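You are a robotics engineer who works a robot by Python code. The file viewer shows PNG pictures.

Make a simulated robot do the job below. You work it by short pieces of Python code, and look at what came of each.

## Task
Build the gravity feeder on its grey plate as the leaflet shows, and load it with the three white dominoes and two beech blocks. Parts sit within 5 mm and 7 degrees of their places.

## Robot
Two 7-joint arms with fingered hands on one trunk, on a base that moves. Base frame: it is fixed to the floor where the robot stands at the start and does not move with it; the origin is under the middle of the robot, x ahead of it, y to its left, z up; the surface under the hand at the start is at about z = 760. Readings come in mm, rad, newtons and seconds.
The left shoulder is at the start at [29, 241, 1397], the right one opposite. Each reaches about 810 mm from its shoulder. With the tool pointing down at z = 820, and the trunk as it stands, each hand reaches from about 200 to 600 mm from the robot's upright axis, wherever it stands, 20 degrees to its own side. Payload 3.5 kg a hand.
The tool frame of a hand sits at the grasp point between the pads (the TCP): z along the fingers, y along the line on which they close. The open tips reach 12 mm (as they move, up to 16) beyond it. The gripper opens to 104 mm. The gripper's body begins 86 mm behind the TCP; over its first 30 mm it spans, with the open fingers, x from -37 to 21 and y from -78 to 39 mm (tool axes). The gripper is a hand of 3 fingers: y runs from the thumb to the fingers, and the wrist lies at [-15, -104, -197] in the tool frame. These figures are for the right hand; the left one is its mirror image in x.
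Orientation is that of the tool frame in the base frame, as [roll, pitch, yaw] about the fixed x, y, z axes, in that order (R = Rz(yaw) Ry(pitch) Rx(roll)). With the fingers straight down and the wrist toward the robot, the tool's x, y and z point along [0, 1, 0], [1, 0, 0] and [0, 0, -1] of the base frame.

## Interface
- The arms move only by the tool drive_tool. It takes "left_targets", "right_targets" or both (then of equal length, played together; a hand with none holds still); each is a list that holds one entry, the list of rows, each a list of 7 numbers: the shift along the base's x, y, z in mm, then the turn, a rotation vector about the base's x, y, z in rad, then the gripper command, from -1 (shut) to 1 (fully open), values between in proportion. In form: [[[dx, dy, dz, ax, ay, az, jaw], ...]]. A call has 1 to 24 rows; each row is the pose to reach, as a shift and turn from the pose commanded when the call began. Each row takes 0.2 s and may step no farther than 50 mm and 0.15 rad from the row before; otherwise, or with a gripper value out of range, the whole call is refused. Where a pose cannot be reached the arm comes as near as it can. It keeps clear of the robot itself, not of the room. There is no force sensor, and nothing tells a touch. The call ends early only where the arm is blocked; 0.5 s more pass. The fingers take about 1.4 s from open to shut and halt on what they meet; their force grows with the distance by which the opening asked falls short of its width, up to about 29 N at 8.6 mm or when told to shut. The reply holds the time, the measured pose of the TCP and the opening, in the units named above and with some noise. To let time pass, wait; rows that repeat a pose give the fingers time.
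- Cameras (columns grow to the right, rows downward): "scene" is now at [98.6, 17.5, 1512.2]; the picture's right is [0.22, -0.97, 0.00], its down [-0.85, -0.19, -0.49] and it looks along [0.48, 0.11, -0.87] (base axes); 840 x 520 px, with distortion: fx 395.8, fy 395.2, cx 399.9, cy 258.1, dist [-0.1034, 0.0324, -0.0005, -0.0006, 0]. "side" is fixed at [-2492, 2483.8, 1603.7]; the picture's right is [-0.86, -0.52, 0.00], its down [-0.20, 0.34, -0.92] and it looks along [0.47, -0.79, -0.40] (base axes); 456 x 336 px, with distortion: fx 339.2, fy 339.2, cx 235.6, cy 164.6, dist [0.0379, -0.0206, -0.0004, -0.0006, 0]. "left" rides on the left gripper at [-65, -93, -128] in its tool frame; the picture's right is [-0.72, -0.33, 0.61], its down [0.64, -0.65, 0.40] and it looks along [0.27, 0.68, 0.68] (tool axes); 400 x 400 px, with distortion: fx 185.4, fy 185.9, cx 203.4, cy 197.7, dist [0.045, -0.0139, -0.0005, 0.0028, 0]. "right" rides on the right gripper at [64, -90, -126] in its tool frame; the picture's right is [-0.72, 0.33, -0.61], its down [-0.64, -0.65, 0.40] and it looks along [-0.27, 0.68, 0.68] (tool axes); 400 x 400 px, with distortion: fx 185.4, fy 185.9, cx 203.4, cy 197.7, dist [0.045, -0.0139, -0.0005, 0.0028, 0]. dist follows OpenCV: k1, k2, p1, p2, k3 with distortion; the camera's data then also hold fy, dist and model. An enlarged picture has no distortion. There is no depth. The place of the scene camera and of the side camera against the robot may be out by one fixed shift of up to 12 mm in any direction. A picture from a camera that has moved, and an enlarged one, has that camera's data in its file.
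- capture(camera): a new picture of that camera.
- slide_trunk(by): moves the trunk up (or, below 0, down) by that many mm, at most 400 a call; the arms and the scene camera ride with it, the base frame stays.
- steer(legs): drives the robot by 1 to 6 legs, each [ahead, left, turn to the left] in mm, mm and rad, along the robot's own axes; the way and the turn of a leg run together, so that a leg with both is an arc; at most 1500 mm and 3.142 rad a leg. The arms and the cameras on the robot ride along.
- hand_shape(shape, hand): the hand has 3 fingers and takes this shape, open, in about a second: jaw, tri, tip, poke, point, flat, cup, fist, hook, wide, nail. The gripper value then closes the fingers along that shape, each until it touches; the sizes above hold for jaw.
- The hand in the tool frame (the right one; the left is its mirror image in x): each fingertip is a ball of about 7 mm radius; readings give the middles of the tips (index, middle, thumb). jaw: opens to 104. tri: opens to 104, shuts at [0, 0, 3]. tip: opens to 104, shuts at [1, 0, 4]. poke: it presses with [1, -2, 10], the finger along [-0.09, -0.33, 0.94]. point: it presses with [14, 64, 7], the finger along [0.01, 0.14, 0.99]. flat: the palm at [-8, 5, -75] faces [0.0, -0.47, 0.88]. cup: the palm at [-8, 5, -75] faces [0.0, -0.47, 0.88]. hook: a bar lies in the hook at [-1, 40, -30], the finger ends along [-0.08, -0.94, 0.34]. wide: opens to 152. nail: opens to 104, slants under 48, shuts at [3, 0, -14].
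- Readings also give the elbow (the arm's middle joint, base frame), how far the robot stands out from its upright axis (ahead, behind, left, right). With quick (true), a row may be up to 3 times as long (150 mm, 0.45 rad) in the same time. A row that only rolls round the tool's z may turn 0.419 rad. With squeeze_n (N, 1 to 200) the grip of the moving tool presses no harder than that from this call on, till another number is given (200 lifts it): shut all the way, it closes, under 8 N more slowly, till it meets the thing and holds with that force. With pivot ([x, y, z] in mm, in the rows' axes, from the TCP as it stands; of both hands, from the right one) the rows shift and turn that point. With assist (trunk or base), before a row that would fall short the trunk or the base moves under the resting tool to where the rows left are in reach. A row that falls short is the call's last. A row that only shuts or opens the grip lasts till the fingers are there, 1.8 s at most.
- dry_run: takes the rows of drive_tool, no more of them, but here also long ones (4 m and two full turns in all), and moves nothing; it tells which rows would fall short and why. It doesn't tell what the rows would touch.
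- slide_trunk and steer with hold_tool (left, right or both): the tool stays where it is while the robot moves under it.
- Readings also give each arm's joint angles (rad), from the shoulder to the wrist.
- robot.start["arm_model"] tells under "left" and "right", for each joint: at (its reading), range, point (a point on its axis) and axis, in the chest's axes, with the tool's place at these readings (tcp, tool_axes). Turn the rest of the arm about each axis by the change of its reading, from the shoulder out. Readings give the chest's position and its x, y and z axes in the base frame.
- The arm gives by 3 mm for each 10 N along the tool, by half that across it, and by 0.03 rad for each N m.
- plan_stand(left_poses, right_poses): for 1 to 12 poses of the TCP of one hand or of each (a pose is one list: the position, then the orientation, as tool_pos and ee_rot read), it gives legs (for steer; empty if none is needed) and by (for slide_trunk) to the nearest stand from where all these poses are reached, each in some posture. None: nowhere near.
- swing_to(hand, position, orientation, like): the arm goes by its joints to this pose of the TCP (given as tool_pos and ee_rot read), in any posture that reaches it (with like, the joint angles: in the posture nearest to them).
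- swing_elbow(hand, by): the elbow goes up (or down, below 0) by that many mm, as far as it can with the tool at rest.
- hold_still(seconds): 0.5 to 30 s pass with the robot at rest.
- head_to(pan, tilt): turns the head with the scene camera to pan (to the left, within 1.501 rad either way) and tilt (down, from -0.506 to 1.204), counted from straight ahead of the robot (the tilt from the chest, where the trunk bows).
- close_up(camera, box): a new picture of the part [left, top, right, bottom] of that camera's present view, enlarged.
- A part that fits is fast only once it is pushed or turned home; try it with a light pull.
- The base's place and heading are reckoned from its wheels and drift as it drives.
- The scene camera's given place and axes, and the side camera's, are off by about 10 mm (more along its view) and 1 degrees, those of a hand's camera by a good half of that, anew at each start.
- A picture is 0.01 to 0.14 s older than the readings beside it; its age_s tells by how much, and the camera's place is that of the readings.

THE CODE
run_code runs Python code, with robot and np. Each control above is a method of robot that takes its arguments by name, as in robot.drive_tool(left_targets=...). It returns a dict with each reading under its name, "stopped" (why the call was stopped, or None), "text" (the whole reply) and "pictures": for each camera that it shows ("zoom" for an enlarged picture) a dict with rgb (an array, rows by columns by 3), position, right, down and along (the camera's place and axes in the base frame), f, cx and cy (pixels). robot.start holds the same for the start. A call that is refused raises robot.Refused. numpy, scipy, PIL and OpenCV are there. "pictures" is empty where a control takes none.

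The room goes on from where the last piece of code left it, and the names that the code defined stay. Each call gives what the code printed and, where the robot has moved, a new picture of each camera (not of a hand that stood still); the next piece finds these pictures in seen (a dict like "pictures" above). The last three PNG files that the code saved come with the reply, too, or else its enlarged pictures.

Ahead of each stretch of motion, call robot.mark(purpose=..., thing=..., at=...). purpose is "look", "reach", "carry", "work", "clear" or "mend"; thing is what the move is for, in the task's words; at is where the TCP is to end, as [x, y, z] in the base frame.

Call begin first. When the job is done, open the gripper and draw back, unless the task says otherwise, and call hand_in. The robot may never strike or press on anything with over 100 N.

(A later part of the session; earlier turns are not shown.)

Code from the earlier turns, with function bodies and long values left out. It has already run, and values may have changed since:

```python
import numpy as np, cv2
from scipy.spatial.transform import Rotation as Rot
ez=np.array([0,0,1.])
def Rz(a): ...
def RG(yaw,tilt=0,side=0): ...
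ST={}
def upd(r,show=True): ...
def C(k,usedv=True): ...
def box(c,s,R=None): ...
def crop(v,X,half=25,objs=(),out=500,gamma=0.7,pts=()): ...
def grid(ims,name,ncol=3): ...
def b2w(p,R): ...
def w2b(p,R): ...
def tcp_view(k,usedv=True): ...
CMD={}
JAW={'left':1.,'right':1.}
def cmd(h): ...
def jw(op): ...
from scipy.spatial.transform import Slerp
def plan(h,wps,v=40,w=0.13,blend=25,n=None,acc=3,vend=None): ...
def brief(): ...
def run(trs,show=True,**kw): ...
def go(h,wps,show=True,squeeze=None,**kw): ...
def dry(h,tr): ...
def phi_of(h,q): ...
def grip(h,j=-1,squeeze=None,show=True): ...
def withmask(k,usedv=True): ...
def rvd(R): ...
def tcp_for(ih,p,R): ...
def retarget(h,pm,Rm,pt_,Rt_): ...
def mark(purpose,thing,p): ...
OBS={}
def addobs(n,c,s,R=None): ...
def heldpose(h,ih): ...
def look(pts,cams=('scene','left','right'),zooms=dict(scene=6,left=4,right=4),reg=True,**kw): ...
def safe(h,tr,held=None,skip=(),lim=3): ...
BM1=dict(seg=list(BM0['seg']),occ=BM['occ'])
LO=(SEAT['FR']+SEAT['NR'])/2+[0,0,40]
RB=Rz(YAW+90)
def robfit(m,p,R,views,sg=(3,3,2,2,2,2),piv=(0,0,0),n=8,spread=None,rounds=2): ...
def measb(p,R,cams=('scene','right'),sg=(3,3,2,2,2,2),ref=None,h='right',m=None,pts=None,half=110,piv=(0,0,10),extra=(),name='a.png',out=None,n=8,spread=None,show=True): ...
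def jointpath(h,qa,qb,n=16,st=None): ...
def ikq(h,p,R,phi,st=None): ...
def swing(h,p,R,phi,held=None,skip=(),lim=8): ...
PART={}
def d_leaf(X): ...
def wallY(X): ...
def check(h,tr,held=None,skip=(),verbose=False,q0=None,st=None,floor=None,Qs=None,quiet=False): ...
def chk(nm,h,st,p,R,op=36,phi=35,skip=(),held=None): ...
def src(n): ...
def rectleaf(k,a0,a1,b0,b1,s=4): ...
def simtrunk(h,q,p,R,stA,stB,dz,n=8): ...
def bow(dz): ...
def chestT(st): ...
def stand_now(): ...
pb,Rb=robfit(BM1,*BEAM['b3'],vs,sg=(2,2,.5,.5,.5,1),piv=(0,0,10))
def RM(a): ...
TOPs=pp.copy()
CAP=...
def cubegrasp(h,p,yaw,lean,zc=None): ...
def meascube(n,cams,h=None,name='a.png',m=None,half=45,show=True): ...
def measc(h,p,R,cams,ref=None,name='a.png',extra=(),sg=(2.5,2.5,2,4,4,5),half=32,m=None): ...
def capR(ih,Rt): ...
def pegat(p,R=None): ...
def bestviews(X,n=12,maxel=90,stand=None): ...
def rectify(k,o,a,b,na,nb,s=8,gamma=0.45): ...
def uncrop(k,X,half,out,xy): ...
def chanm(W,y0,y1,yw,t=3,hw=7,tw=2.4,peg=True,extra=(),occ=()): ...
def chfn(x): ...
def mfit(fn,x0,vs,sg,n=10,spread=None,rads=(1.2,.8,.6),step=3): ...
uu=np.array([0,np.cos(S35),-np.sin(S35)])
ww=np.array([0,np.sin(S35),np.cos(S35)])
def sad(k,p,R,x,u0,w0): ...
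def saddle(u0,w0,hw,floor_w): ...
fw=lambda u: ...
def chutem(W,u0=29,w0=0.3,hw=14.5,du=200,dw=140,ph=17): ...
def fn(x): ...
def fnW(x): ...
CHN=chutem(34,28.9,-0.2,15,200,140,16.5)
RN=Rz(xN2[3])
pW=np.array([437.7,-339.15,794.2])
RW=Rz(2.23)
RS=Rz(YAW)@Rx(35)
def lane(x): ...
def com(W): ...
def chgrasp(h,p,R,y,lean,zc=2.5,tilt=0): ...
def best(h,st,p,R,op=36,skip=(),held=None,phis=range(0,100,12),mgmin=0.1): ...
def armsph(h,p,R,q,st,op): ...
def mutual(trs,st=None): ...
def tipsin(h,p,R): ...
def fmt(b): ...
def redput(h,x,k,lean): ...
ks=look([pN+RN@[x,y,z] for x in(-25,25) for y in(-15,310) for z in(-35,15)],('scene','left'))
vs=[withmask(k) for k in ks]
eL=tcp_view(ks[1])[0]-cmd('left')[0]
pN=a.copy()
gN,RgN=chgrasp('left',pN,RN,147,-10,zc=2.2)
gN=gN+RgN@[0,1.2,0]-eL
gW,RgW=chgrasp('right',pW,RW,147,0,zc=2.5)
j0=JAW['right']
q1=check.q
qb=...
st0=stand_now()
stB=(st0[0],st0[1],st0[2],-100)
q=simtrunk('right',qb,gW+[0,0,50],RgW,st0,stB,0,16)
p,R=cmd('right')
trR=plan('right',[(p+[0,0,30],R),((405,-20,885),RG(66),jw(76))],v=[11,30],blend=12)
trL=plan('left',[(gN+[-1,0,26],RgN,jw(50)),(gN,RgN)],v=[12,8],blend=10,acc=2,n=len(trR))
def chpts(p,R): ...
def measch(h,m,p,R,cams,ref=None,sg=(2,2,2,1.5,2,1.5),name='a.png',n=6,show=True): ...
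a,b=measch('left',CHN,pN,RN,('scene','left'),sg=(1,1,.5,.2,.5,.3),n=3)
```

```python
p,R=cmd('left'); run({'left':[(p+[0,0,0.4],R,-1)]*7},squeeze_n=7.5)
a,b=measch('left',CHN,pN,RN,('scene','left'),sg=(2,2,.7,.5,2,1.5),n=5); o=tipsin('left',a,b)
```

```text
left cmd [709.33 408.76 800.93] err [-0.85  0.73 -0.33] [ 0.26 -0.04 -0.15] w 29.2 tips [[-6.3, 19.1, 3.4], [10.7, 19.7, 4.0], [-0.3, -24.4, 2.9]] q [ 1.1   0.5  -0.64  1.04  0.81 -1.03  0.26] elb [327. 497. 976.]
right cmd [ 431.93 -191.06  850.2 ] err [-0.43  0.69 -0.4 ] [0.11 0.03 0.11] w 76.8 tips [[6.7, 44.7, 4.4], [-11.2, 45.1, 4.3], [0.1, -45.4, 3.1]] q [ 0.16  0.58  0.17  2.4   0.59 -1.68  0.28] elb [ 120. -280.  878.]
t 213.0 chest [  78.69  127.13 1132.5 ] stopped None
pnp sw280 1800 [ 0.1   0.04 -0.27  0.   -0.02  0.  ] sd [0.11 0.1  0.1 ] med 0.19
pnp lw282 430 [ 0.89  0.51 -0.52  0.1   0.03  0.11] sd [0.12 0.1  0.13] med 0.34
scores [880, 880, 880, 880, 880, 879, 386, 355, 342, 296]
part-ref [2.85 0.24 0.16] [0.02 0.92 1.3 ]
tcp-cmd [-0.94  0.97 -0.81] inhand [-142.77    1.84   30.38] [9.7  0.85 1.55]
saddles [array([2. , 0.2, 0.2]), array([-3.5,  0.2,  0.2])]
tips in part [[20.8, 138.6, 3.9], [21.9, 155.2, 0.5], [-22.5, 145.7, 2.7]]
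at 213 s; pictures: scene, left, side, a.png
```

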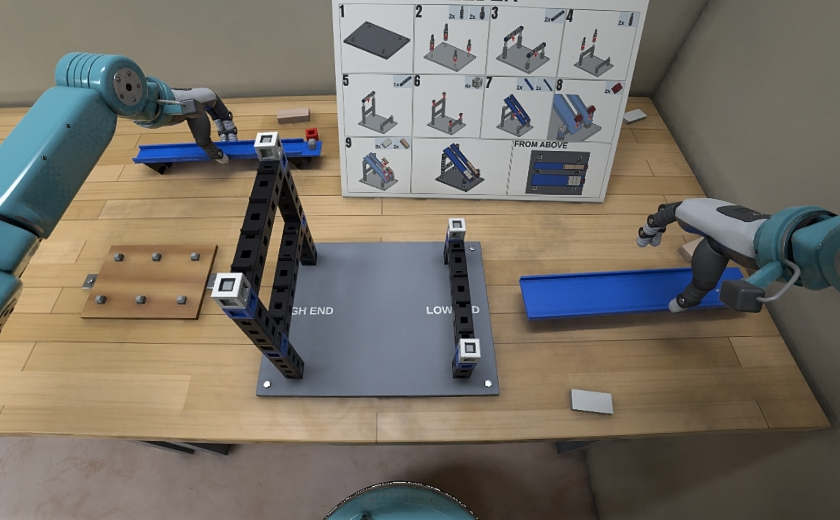

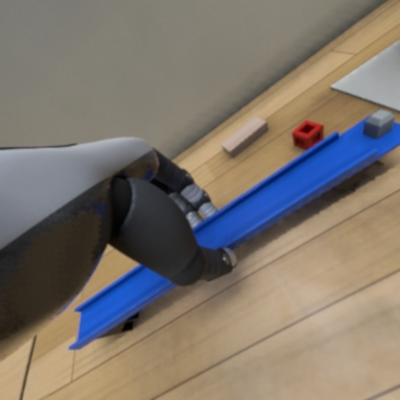

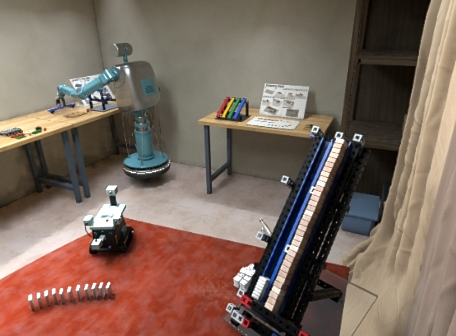

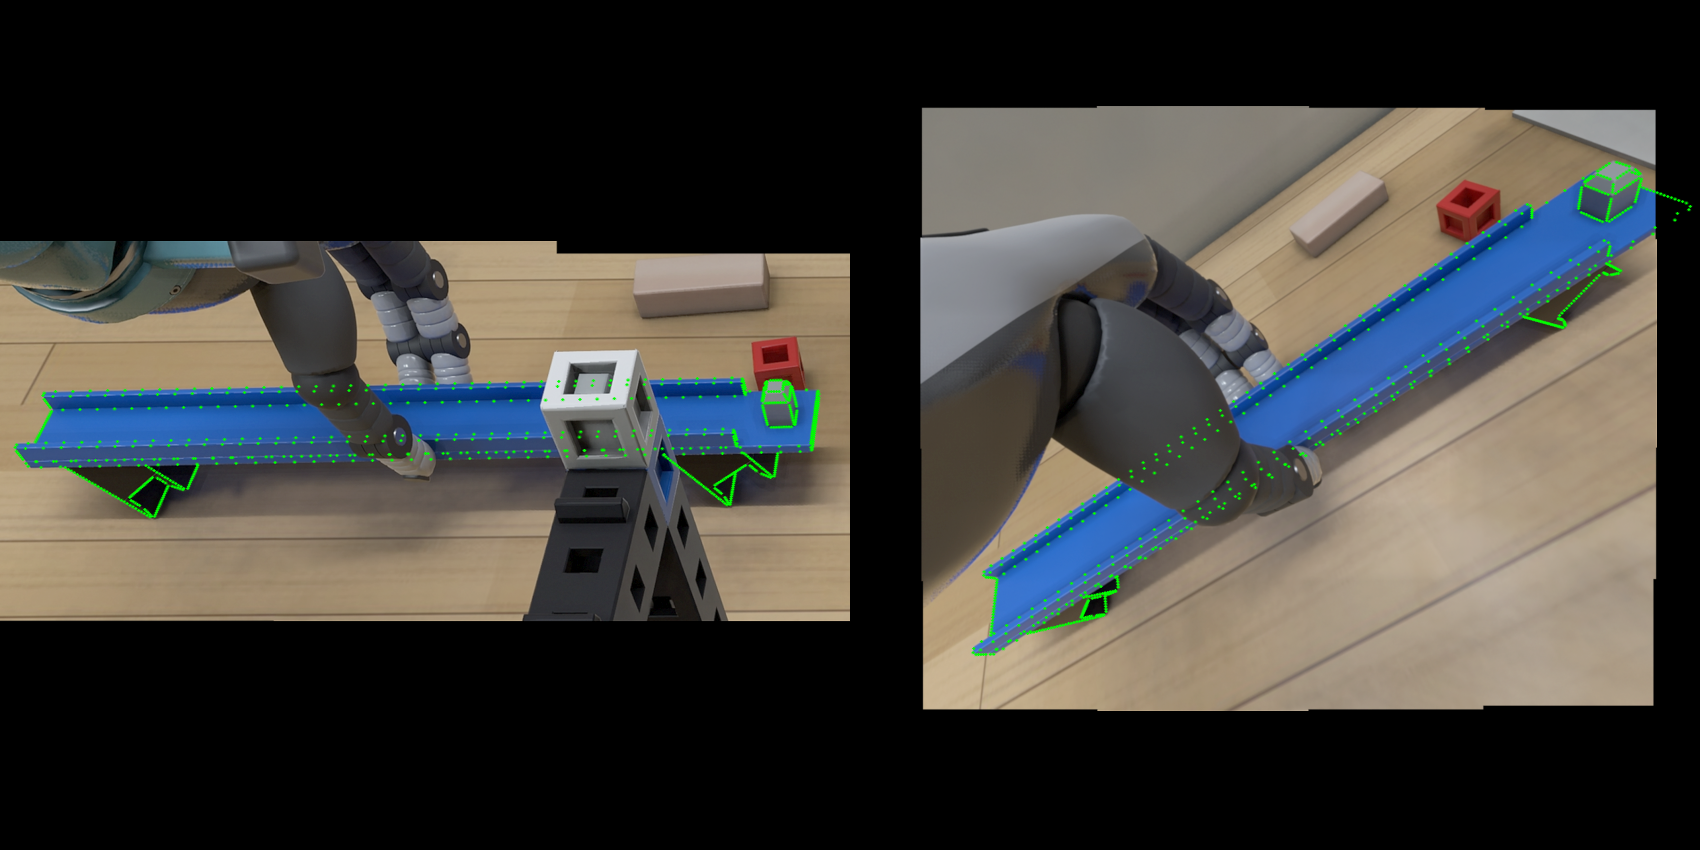

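```python
ihL=measb.ih
def chheld(ih,W):
    P=[[x,y,2] for x in(-W/2+5,W/2-5) for y in np.linspace(-8,300,14)]+[[0,0,12]]
    for u0,w0 in((28.9,0),(228.9,140)): P+=[np.array([x,0,0])+uu*(u0+du)+ww*(w0+dw) for x in(-10,10) for du,dw in((-12,-7),(12,-7),(0,5),(9,10))]
    return ([ih[0]+ih[1]@np.array(q,float) for q in P],5)
heldL=chheld(ihL,34); OBS.pop('narrow'); p,R=cmd('left')
mark('carry','narrow chute',(615,408,850))
tr=plan('left',[(p+[0,0,25],R),((615,408,850),R)],v=[7,16],blend=16,acc=3); safe('left',tr,heldL,lim=0); run({'left':tr})
a,b=measch('left',CHN,*heldpose('left',ihL),('scene','left'),sg=(3,3,3,3,3,2),n=6); ihL=measb.ih; o=tipsin('left',a,b)
```

```text
12 rows, end phi 52 q [ 0.89  0.77 -0.56  1.68  0.82 -1.24  0.55] {'mg': (0.76, 11), 'leaf': (38.44, 6), 'table': (2.49, 0), 'red2': (30.69, 0)}
left cmd [615. 408. 850.] err [ 0.99 -0.37 -0.3 ] [ 0.26 -0.04 -0.15] w 29.2 tips [[-6.3, 19.1, 3.4], [10.7, 19.7, 4.0], [-0.3, -24.4, 2.9]] q [ 0.88  0.76 -0.55  1.68  0.81 -1.25  0.55] elb [266. 564. 963.]
right cmd [ 431.93 -191.06  850.2 ] err [-0.41  0.79 -0.4 ] [0.11 0.03 0.11] w 76.8 tips [[6.7, 44.7, 4.4], [-11.2, 45.1, 4.3], [0.1, -45.4, 3.1]] q [ 0.16  0.58  0.17  2.4   0.59 -1.68  0.28] elb [ 120. -280.  878.]
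t 215.8 chest [  78.7   127.23 1132.5 ] stopped None
pnp sw284 1800 [ 0.1  -0.01 -0.22  0.   -0.01  0.01] sd [0.11 0.1  0.09] med 0.2
pnp lw286 253 [ 1.27 -0.28 -0.29  0.04  0.03  0.02] sd [0.18 0.27 0.26] med 0.27
scores [850, 849, 492, 468, 403, 344, 334, 313, 293, 279]
part-ref [0.47 1.22 2.44] [-1.51  0.1   0.52]
tcp-cmd [-0.85  1.21 -1.35] inhand [-143.53    3.52   25.91] [7.89 1.02 2.22]
saddles [array([0.2, 0.8, 1.8]), array([-2. ,  0.6, -4.6])]
tips in part [[20.7, 138.3, 3.8], [22.0, 155.1, 0.9], [-22.5, 146.0, 2.6]]
at 216 s; pictures: scene, left, side, a.png
```

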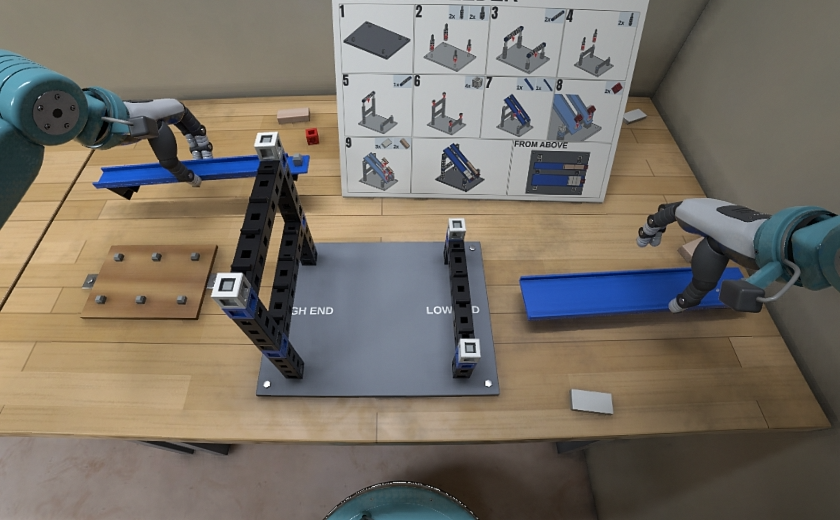

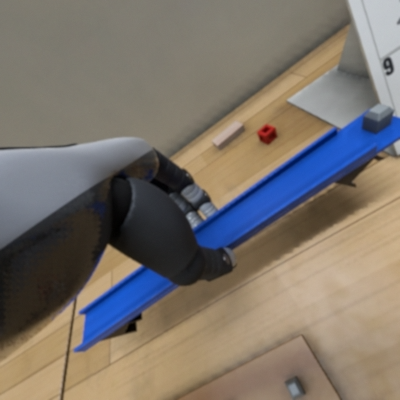

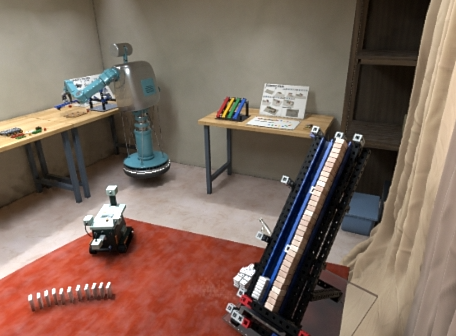

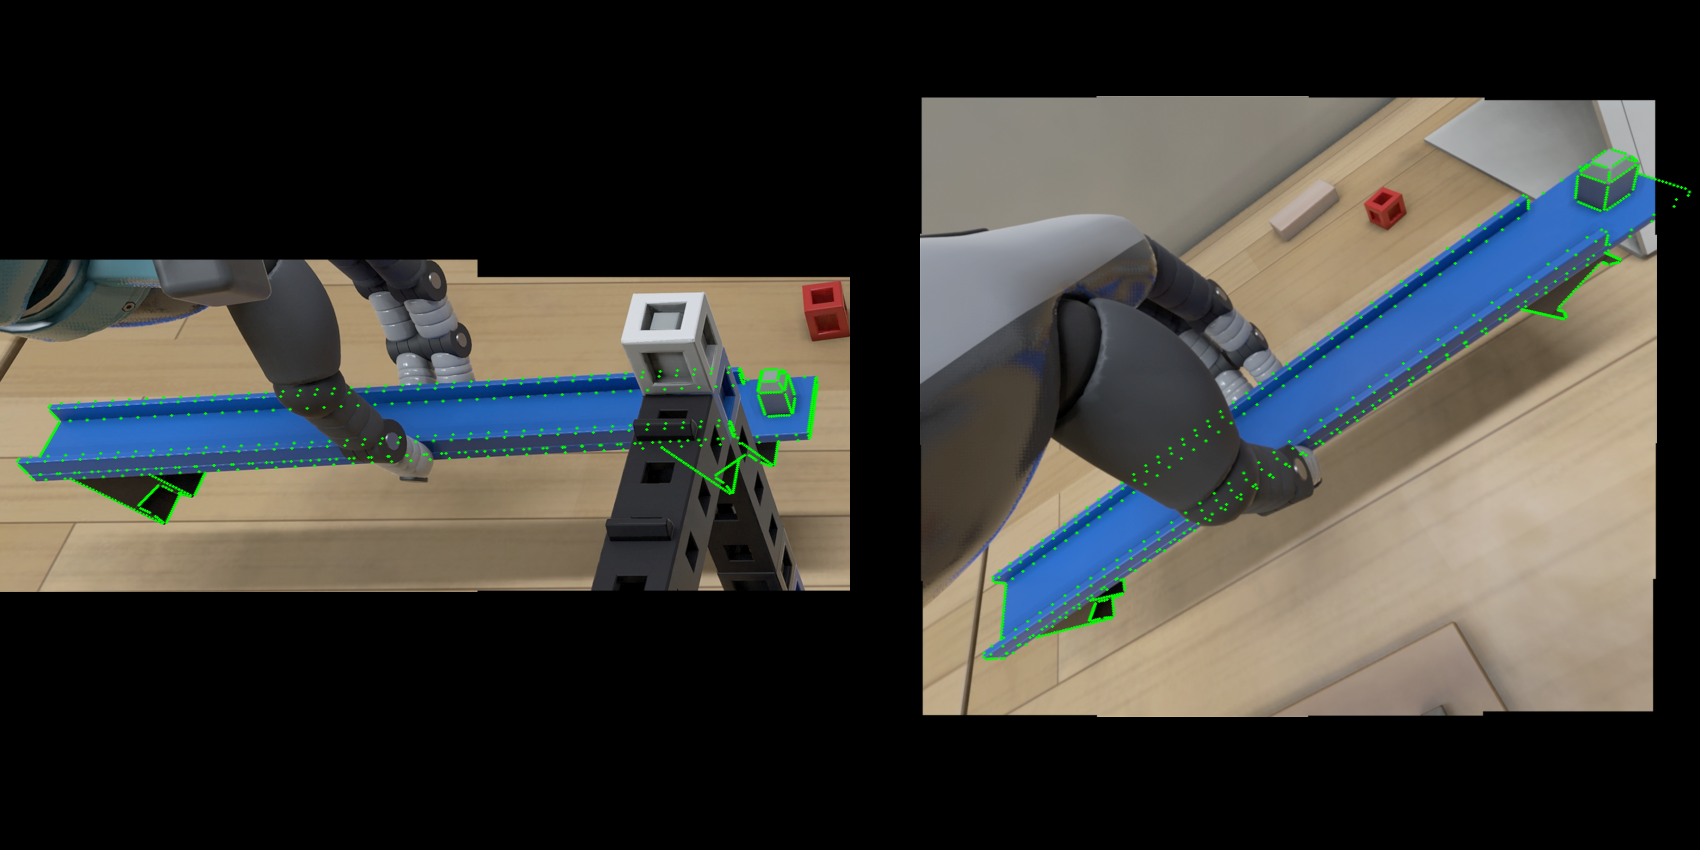

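```python
pl0=cmd('left'); pr0=cmd('right'); mark('carry','narrow chute',pl0[0]+[0,0,164])
r=upd(robot.slide_trunk(by=164,hold_tool='right'),False); CMD['left']=w2b(pl0[0]+[0,0,164],pl0[1]); brief(); print(stand_now(),[phi_of(h,ST[h+'_joint angles']) for h in('left','right')])
a,b=measch('left',CHN,*heldpose('left',ihL),('scene','left'),sg=(3,3,3,3,3,2),n=8); ihL=measb.ih
```

```text
left cmd [ 615.  408. 1014.] err [-1.18  0.01 -1.3 ] [ 0.26  0.03 -0.22] w 29.2 tips [[-6.3, 19.1, 3.4], [10.7, 19.7, 4.0], [-0.3, -24.4, 2.9]] q [ 0.83  0.59 -0.47  1.44  0.74 -1.27  0.37] elb [ 250.  528. 1125.]
right cmd [ 431.93 -191.06  850.2 ] err [-0.6   0.91 -1.1 ] [0.11 0.03 0.11] w 76.8 tips [[6.7, 44.7, 4.4], [-11.2, 45.1, 4.3], [0.1, -45.4, 3.1]] q [-0.04  0.42  0.    1.9   0.37 -1.12  0.1 ] elb [  49. -236. 1018.]
t 218.8 chest [  32.4   129.33 1295.8 ] stopped None
(19.6, 129.4, -0.28, -101.2) [np.float64(42.3443147743735), np.float64(30.433907745395736)]
pnp sw288 1800 [ 0.05 -0.03 -0.07  0.   -0.01  0.01] sd [0.19 0.17 0.14] med 0.16
pnp lw290 983 [-0.28  0.99 -0.83 -0.03  0.06  0.04] sd [0.17 0.17 0.11] med 0.21
scores [954, 954, 587, 530, 514, 486, 419, 331, 294, 278]
part-ref [-4.47  1.52 -3.22] [ 0.77 -0.41 -1.19]
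tcp-cmd [-1.39  1.14 -1.29] inhand [-142.99    0.88   27.06] [8.4  0.76 1.18]
saddles [array([-3.9,  1.8, -2.9]), array([1.3, 1.9, 0.3])]
at 219 s; pictures: scene, left, side, a.png
```

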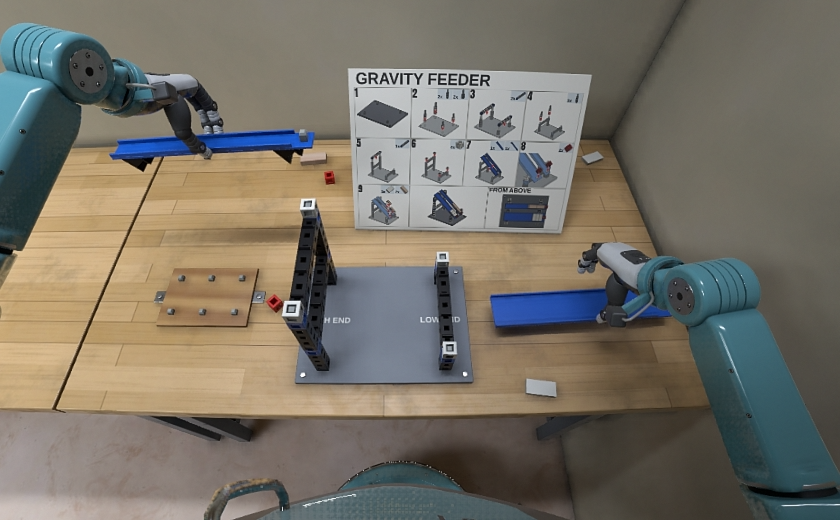

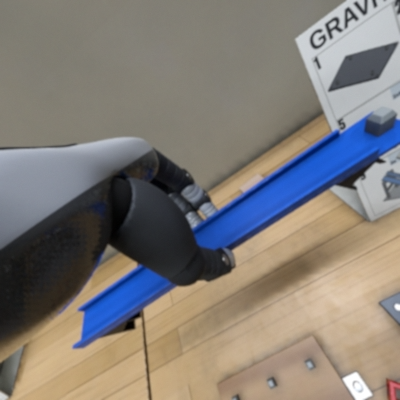

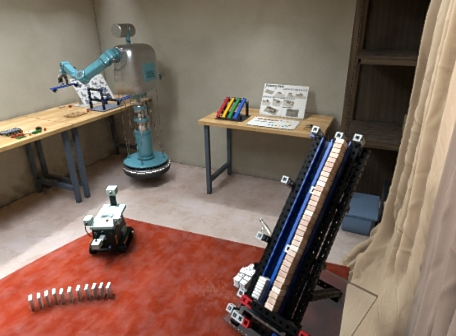

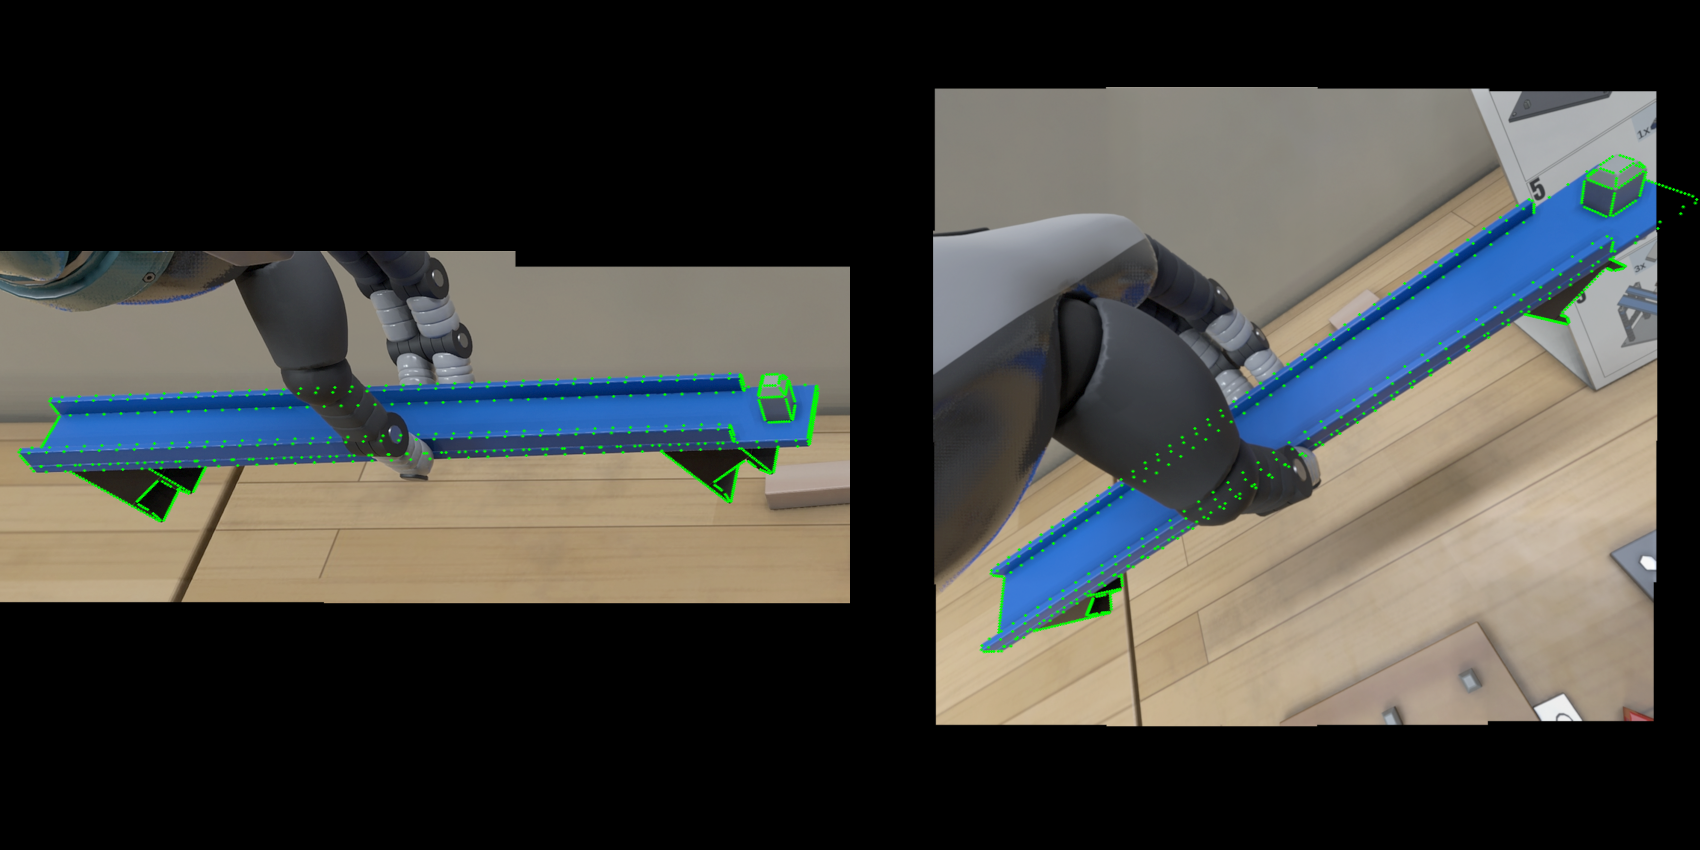

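```python
c,Rc=b2w(np.array(ST['chest position']),np.array(ST['chest axes']).T); print(c,rvd(Rc))
BOW=np.array([[0,0,0],[101.2,rvd(Rc)[1]-1.43,13.2],[210.5,6.75,41.4],[264,9.72,59.5],[492,22.3,135]])
def bow(dz): return float(np.interp(-dz,BOW[:,0],BOW[:,1])),float(np.interp(-dz,BOW[:,0],BOW[:,2]))
print(stand_now())
heldL=chheld(ihL,34); pcL,RtL=tcp_for(ihL,lane(36),RS); p,R=cmd('left'); print(pcL,rvd(RtL@RG(0).T))
sl=Slerp([0,1],Rot.from_matrix([R,RtL])); Ri=lambda t:sl(t).as_matrix()
for w1,w2 in (((565,300,1035),(490,185,1005)),((575,290,1020),(500,175,995))):
    tr=plan('left',[(w1,Ri(0.4)),(w2,Ri(0.88)),(pcL+[3,4,55],RtL),(pcL+[0,0,22],RtL)],v=[24,22,14,8],w=0.07,blend=[50,30,16],acc=4)
    check('left',tr,heldL); mutual({'left':tr})
dry('left',tr)
```

```text
[  32.4   129.33 1295.8 ] [ 0.01  3.83 -0.28]
(10.2, 129.4, -0.28, -101.2)
[462.09 137.43 917.7 ] [26.6  -0.45 -1.7 ]
23 rows, end phi 48 q [ 0.84 -0.04 -1.25  1.51 -0.06 -1.9   0.92] {'mg': (0.03, 15), 'FL': (37.65, 22), 'FR': (18.71, 20), 'lobeam': (5.89, 22), 'FLp': (21.72, 9), 'topbeam': (5.36, 22), 'capF': (17.75, 20), 'capFR': (18.53, 20)}
mutual 101 22
23 rows, end phi 47 q [ 0.83 -0.04 -1.24  1.51 -0.08 -1.9   0.91] {'mg': (0.04, 16), 'FL': (37.65, 22), 'FR': (18.7, 20), 'lobeam': (5.89, 22), 'FLp': (15.02, 9), 'topbeam': (5.36, 22), 'capF': (10.0, 9), 'capFR': (18.53, 20)}
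mutual 101 22
every row is in reach
left fingertips at the last pose, as now bent (base frame): [[461.0, 193.0, 933.0], [460.0, 208.0, 941.0], [417.0, 194.0, 936.0]]
at 219 s; pictures: scene, side
```

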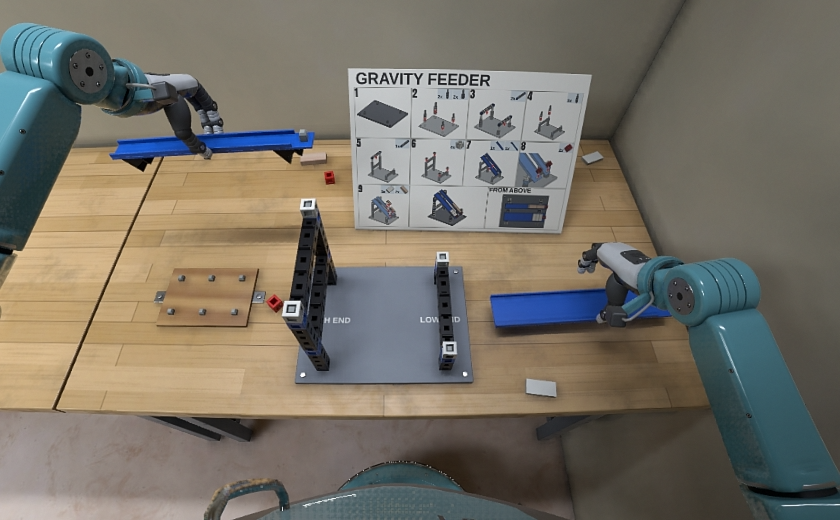

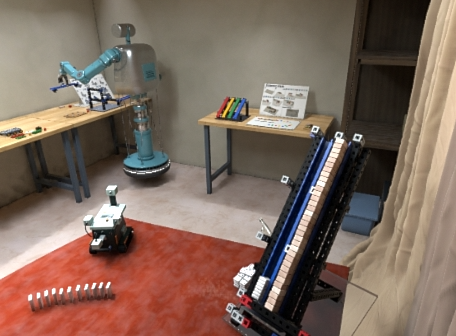

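```python
tr=plan('left',[((565,300,1032),Ri(0.32)),((482,185,1008),Ri(0.75)),(pcL+[2,6,52],Ri(0.98)),(pcL+[0,0,26],RtL)],v=[24,22,14,8],w=0.07,blend=[50,30,14],acc=4)
safe('left',tr,heldL)
mark('carry','narrow chute',pcL+[0,0,26]); run({'left':tr})
a,b=measch('left',CHN,*heldpose('left',ihL),('scene','left'),ref=(lane(36),RS),sg=(3,3,3,3,3,2),n=8); ihL=measb.ih
```

```text
23 rows, end phi 48 q [ 0.85 -0.04 -1.25  1.52 -0.05 -1.91  0.92] {'mg': (0.04, 15), 'FL': (41.01, 22), 'FR': (19.11, 22), 'lobeam': (9.84, 22), 'FLp': (22.79, 9), 'topbeam': (9.31, 22), 'capF': (18.14, 21), 'capFR': (18.94, 21)}
left cmd [462.09 137.43 943.7 ] err [-0.05 -0.53 -0.  ] [-0.25 -0.02 -0.21] w 29.3 tips [[-6.3, 19.1, 3.4], [10.7, 19.7, 4.0], [-0.3, -25.2, 3.0]] q [ 0.87 -0.03 -1.28  1.52 -0.02 -1.9   0.95] elb [ 275.  332. 1090.]
right cmd [ 431.93 -191.06  850.2 ] err [-0.43  0.69 -0.5 ] [0.11 0.03 0.11] w 76.8 tips [[6.7, 44.7, 4.4], [-11.2, 45.1, 4.3], [0.1, -45.4, 3.1]] q [-0.04  0.42  0.    1.9   0.37 -1.12  0.1 ] elb [  50. -234. 1019.]
t 223.8 chest [  31.98  129.99 1297.2 ] stopped None
pnp sw292 1800 [ 0.08  0.02 -0.12  0.   -0.01  0.  ] sd [0.19 0.16 0.16] med 0.15
pnp lw294 1408 [ 0.27 -0.15 -0.02  0.1   0.08  0.01] sd [0.11 0.13 0.16] med 0.19
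scores [673, 672, 672, 660, 654, 603, 513, 486, 459, 422]
part-ref [-0.64 -1.43 27.21] [-0.8   0.23  0.11]
tcp-cmd [-0.38 -0.12 -0.31] inhand [-143.38    1.15   25.71] [7.83 0.98 1.36]
saddles [array([-0.7, -1.4, 26.8]), array([-0.5,  0.5, 24. ])]
at 224 s; pictures: scene, left, side, a.png
```

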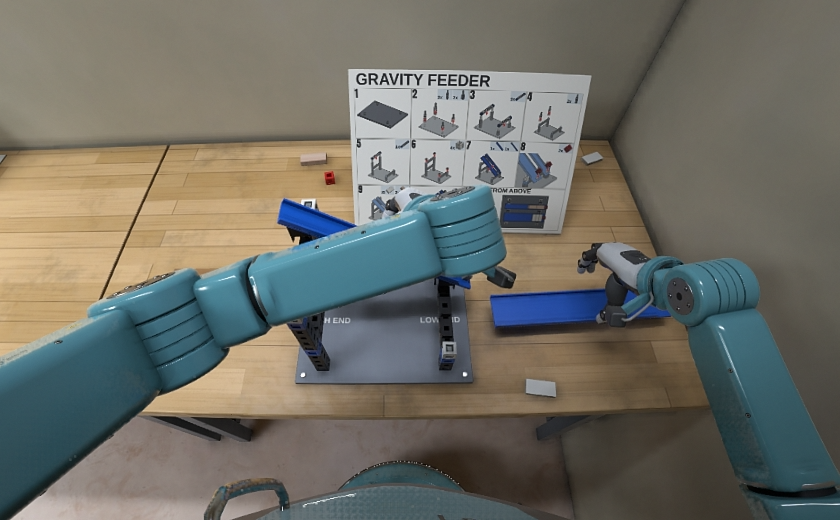

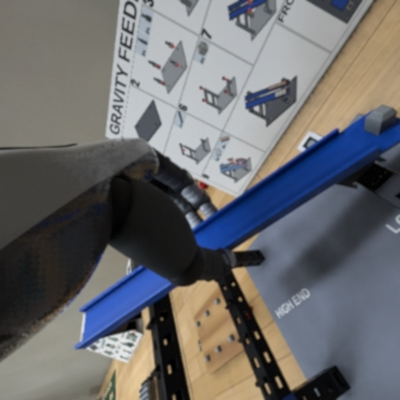

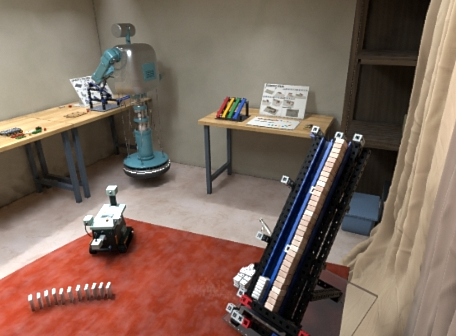

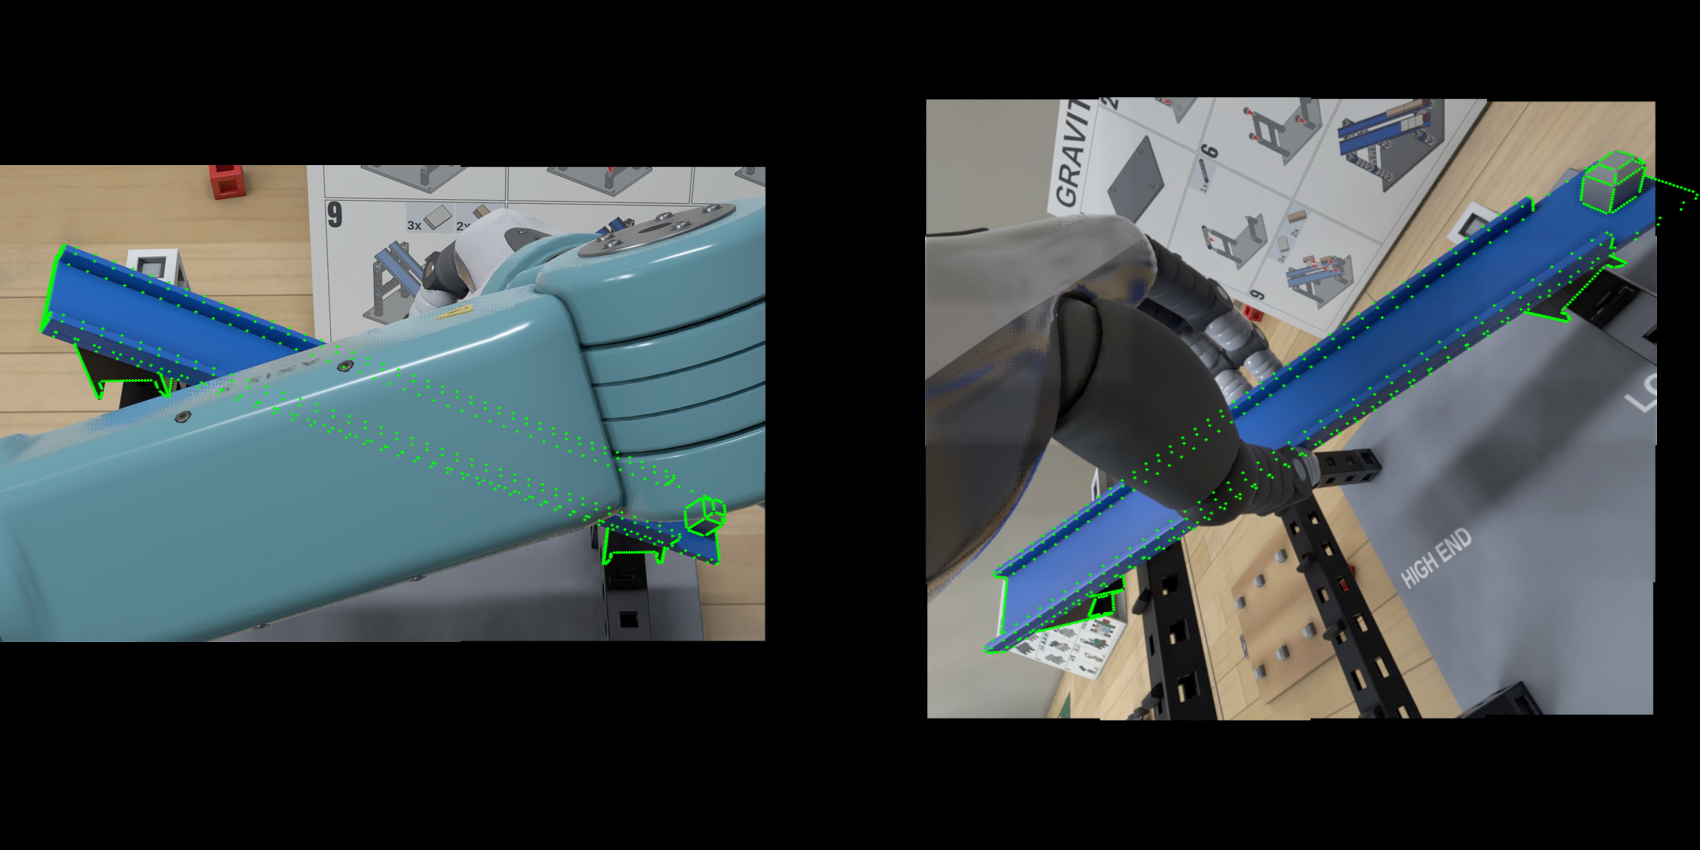

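```python
def ribs(r1,r2,t=3,h=6,w=16,ch=1,hc=2):
    seg=[];occ=[]
    for y in(-r2,-r1,r1,r2):
        prof=[(-t/2,0),(-t/2,h-hc),(-t/2+ch,h),(t/2-ch,h),(t/2,h-hc),(t/2,0)]
        P=lambda q,x:np.array([x,y+q[0],20+q[1]])
        seg+=[(P(q,-w/2),P(q,w/2)) for q in prof]+[(P(q,s*w/2),P(q2,s*w/2)) for s in(-1,1) for q,q2 in zip(prof,prof[1:])]
        occ+=[box((0,y,20+(h-hc)/2),(w,t,h-hc)),box((0,y,20+h-hc/2),(w,t-2*ch,hc))]
    return seg,occ
ims=[]
for k,pb_,Rb_ in (('r170',pb,Rz(-90.86)),('r166',pb,Rz(-90.86))):
    im=rectify(k,pb_+Rb_@[-8,0,20],Rb_@[0,-1,0],ez,(-70,70),(-6,14),12,0.4).copy()
    for i in range(0,141,2): cv2.line(im,(i*12,230),(i*12,240 if i%10 else 215),(255,0,0),1)
    for i in range(0,141,10): cv2.putText(im,str(i-70),(i*12+2,222),0,0.4,(255,0,0))
    for z in(0,5): cv2.line(im,(0,(14-z)*12),(1680,(14-z)*12),(0,255,0),1)
    ims.append(im)
kz=measb.ks
sg_,oc_=ribs(18,54); BMR=dict(seg=BM1['seg']+sg_,occ=BM1['occ']+oc_)
grid(ims,'b.png',1)
grid([crop(C(k),a+b@(uu*u+ww*(w-12)),36,[(CHN,a,b),(BMR,bp,RB)],560,gamma=0.45) for k in kz for u,w,bp in((28.9,0,LO),(228.9,140,TOPs))],'a.png',2)
```

```text
at 224 s; pictures: b.png, a.png
```

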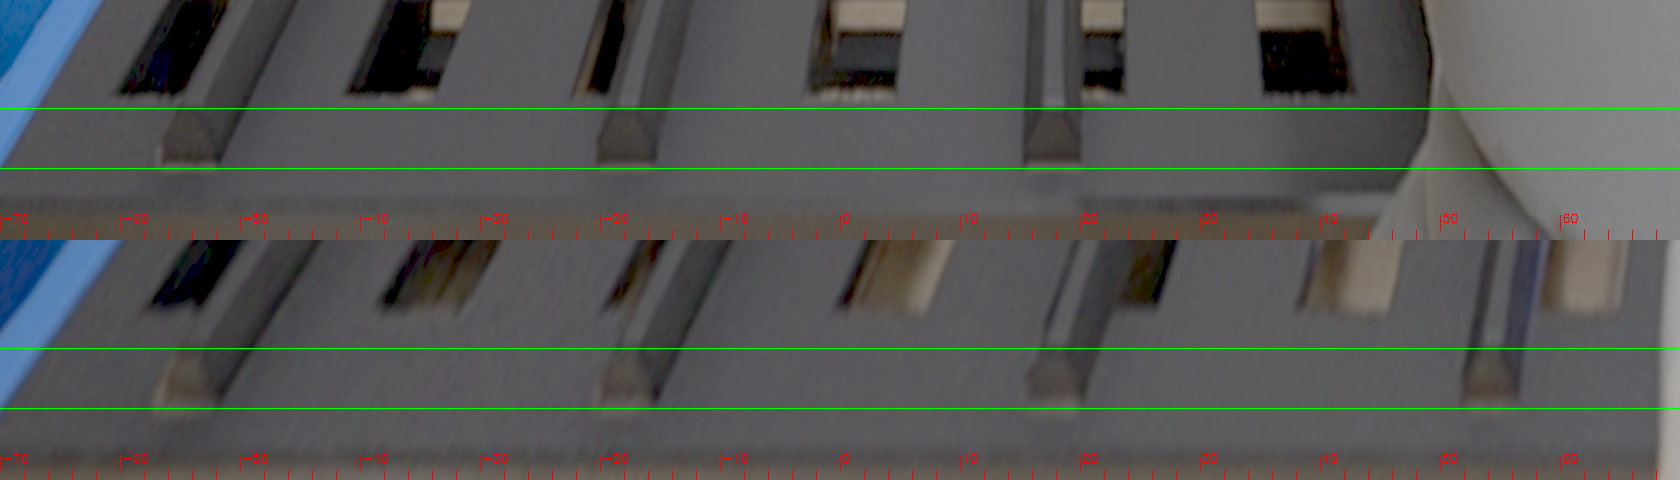

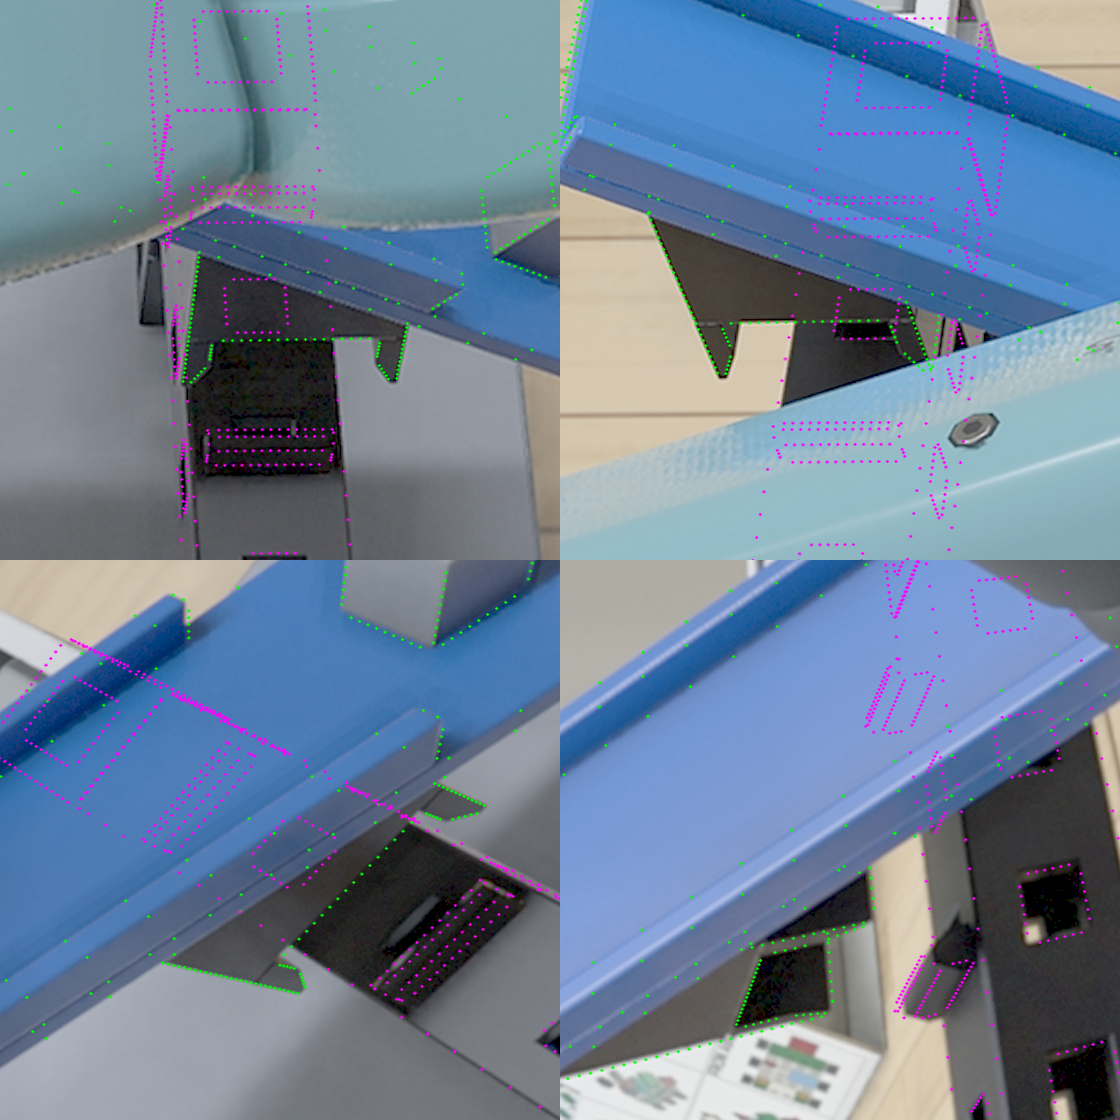

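```python
sg_,oc_=ribs(18,54,5,5,17.5,1.75,3.5); BMR=dict(seg=BM1['seg']+sg_,occ=BM1['occ']+oc_)
def sadshow(m,a,b,kz,name='a.png'): grid([crop(C(k),a+b@(uu*u+ww*(w-3)),36,[(m,a,b),(BMR,bp,RB)],420,gamma=0.45) for k in kz for u,w,bp in((28.9,0,LO),(228.9,140,TOPs))],name,4)
def chutedown(h,m,a,b,seat,thing,cams):
    pc,Rc=retarget(h,a,b,seat,RS); mark('work',thing,pc)
    go(h,[(pc+[0,0,17],Rc),(pc+[0,0,8],Rc)],v=[4,4],w=0.01,blend=2,acc=1,show=False)
    a,b=measch(h,m,seat+[0,0,8],RS,cams,ref=(seat,RS),sg=(1.5,1.5,1.5,.8,1,.8),show=False); sadshow(m,a,b,measb.ks,'b.png')
    e=np.array([a+b@(uu*u+ww*w)-seat-RS@(uu*u+ww*w) for u,w in((28.9,0),(228.9,140))])
    if abs(e[:,:2]).max()>2.5 or abs(e[:,2]-8).max()>2.5: print('CHECK'); return a,b
    pc,Rc=retarget(h,a,b,seat,RS)
    go(h,[(pc+[0,0,6],Rc),(pc+[0,0,-1.2],Rc)],v=[2,3],w=0.01,blend=1,acc=1)
    a,b=measch(h,m,seat,RS,cams,sg=(1.5,1.5,1.5,.8,1,.8),show=False); sadshow(m,a,b,measb.ks); return a,b
a,b=chutedown('left',CHN,a,b,lane(36)+[0.15,0,0],'narrow chute',('scene','left'))
```

```text
pnp sw296 1800 [ 0.03  0.06 -0.18 -0.   -0.01  0.  ] sd [0.19 0.16 0.16] med 0.15
pnp lw298 1407 [ 1.9  -0.04  0.08  0.03 -0.05  0.04] sd [0.1  0.18 0.16] med 0.21
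scores [643, 643, 642, 642, 642, 641, 641, 639, 606, 443]
part-ref [0.56 0.94 8.01] [0.14 0.01 0.15]
tcp-cmd [-0.14  0.58 -0.1 ] inhand [-143.39    1.07   25.19] [7.64 1.14 1.33]
saddles [array([0.5, 0.9, 8.1]), array([-0. ,  0.6,  8.6])]
left cmd [462.48 136.9  916.65] err [0.62 0.36 2.05] [ 0.23 -0.07  0.1 ] w 29.8 tips [[-6.3, 19.1, 3.4], [10.7, 19.7, 4.0], [-0.3, -25.2, 3.0]] q [ 0.89 -0.03 -1.37  1.45  0.03 -1.85  1.03] elb [ 278.  333. 1095.]
right cmd [ 431.93 -191.06  850.2 ] err [ 0.54  1.17 -0.3 ] [ 0.12 -0.09  0.11] w 76.8 tips [[6.7, 44.7, 4.4], [-11.2, 45.1, 4.3], [0.1, -45.4, 3.1]] q [-0.04  0.42  0.    1.9   0.37 -1.12  0.1 ] elb [  51. -235. 1019.]
t 226.4 chest [  32.5   129.32 1296.6 ] stopped None
pnp sw300 1800 [ 0.07  0.02 -0.14 -0.   -0.01  0.  ] sd [0.2  0.17 0.16] med 0.15
pnp lw302 1512 [ 0.58 -0.22  0.45  0.01  0.07  0.09] sd [0.08 0.13 0.15] med 0.2
scores [582, 581, 581, 581, 581, 578, 578, 578, 578, 573]
part-ref [ 0.33 -0.05  0.2 ] [-0.16  0.26  0.55]
tcp-cmd [-0.47  0.97  0.75] inhand [-143.58    1.52   24.11] [7.32 1.51 1.56]
saddles [array([ 0.1, -0. ,  0.1]), array([-1.2,  0.3, -0.4])]
at 226 s; pictures: scene, left, side, b.png, a.png
```

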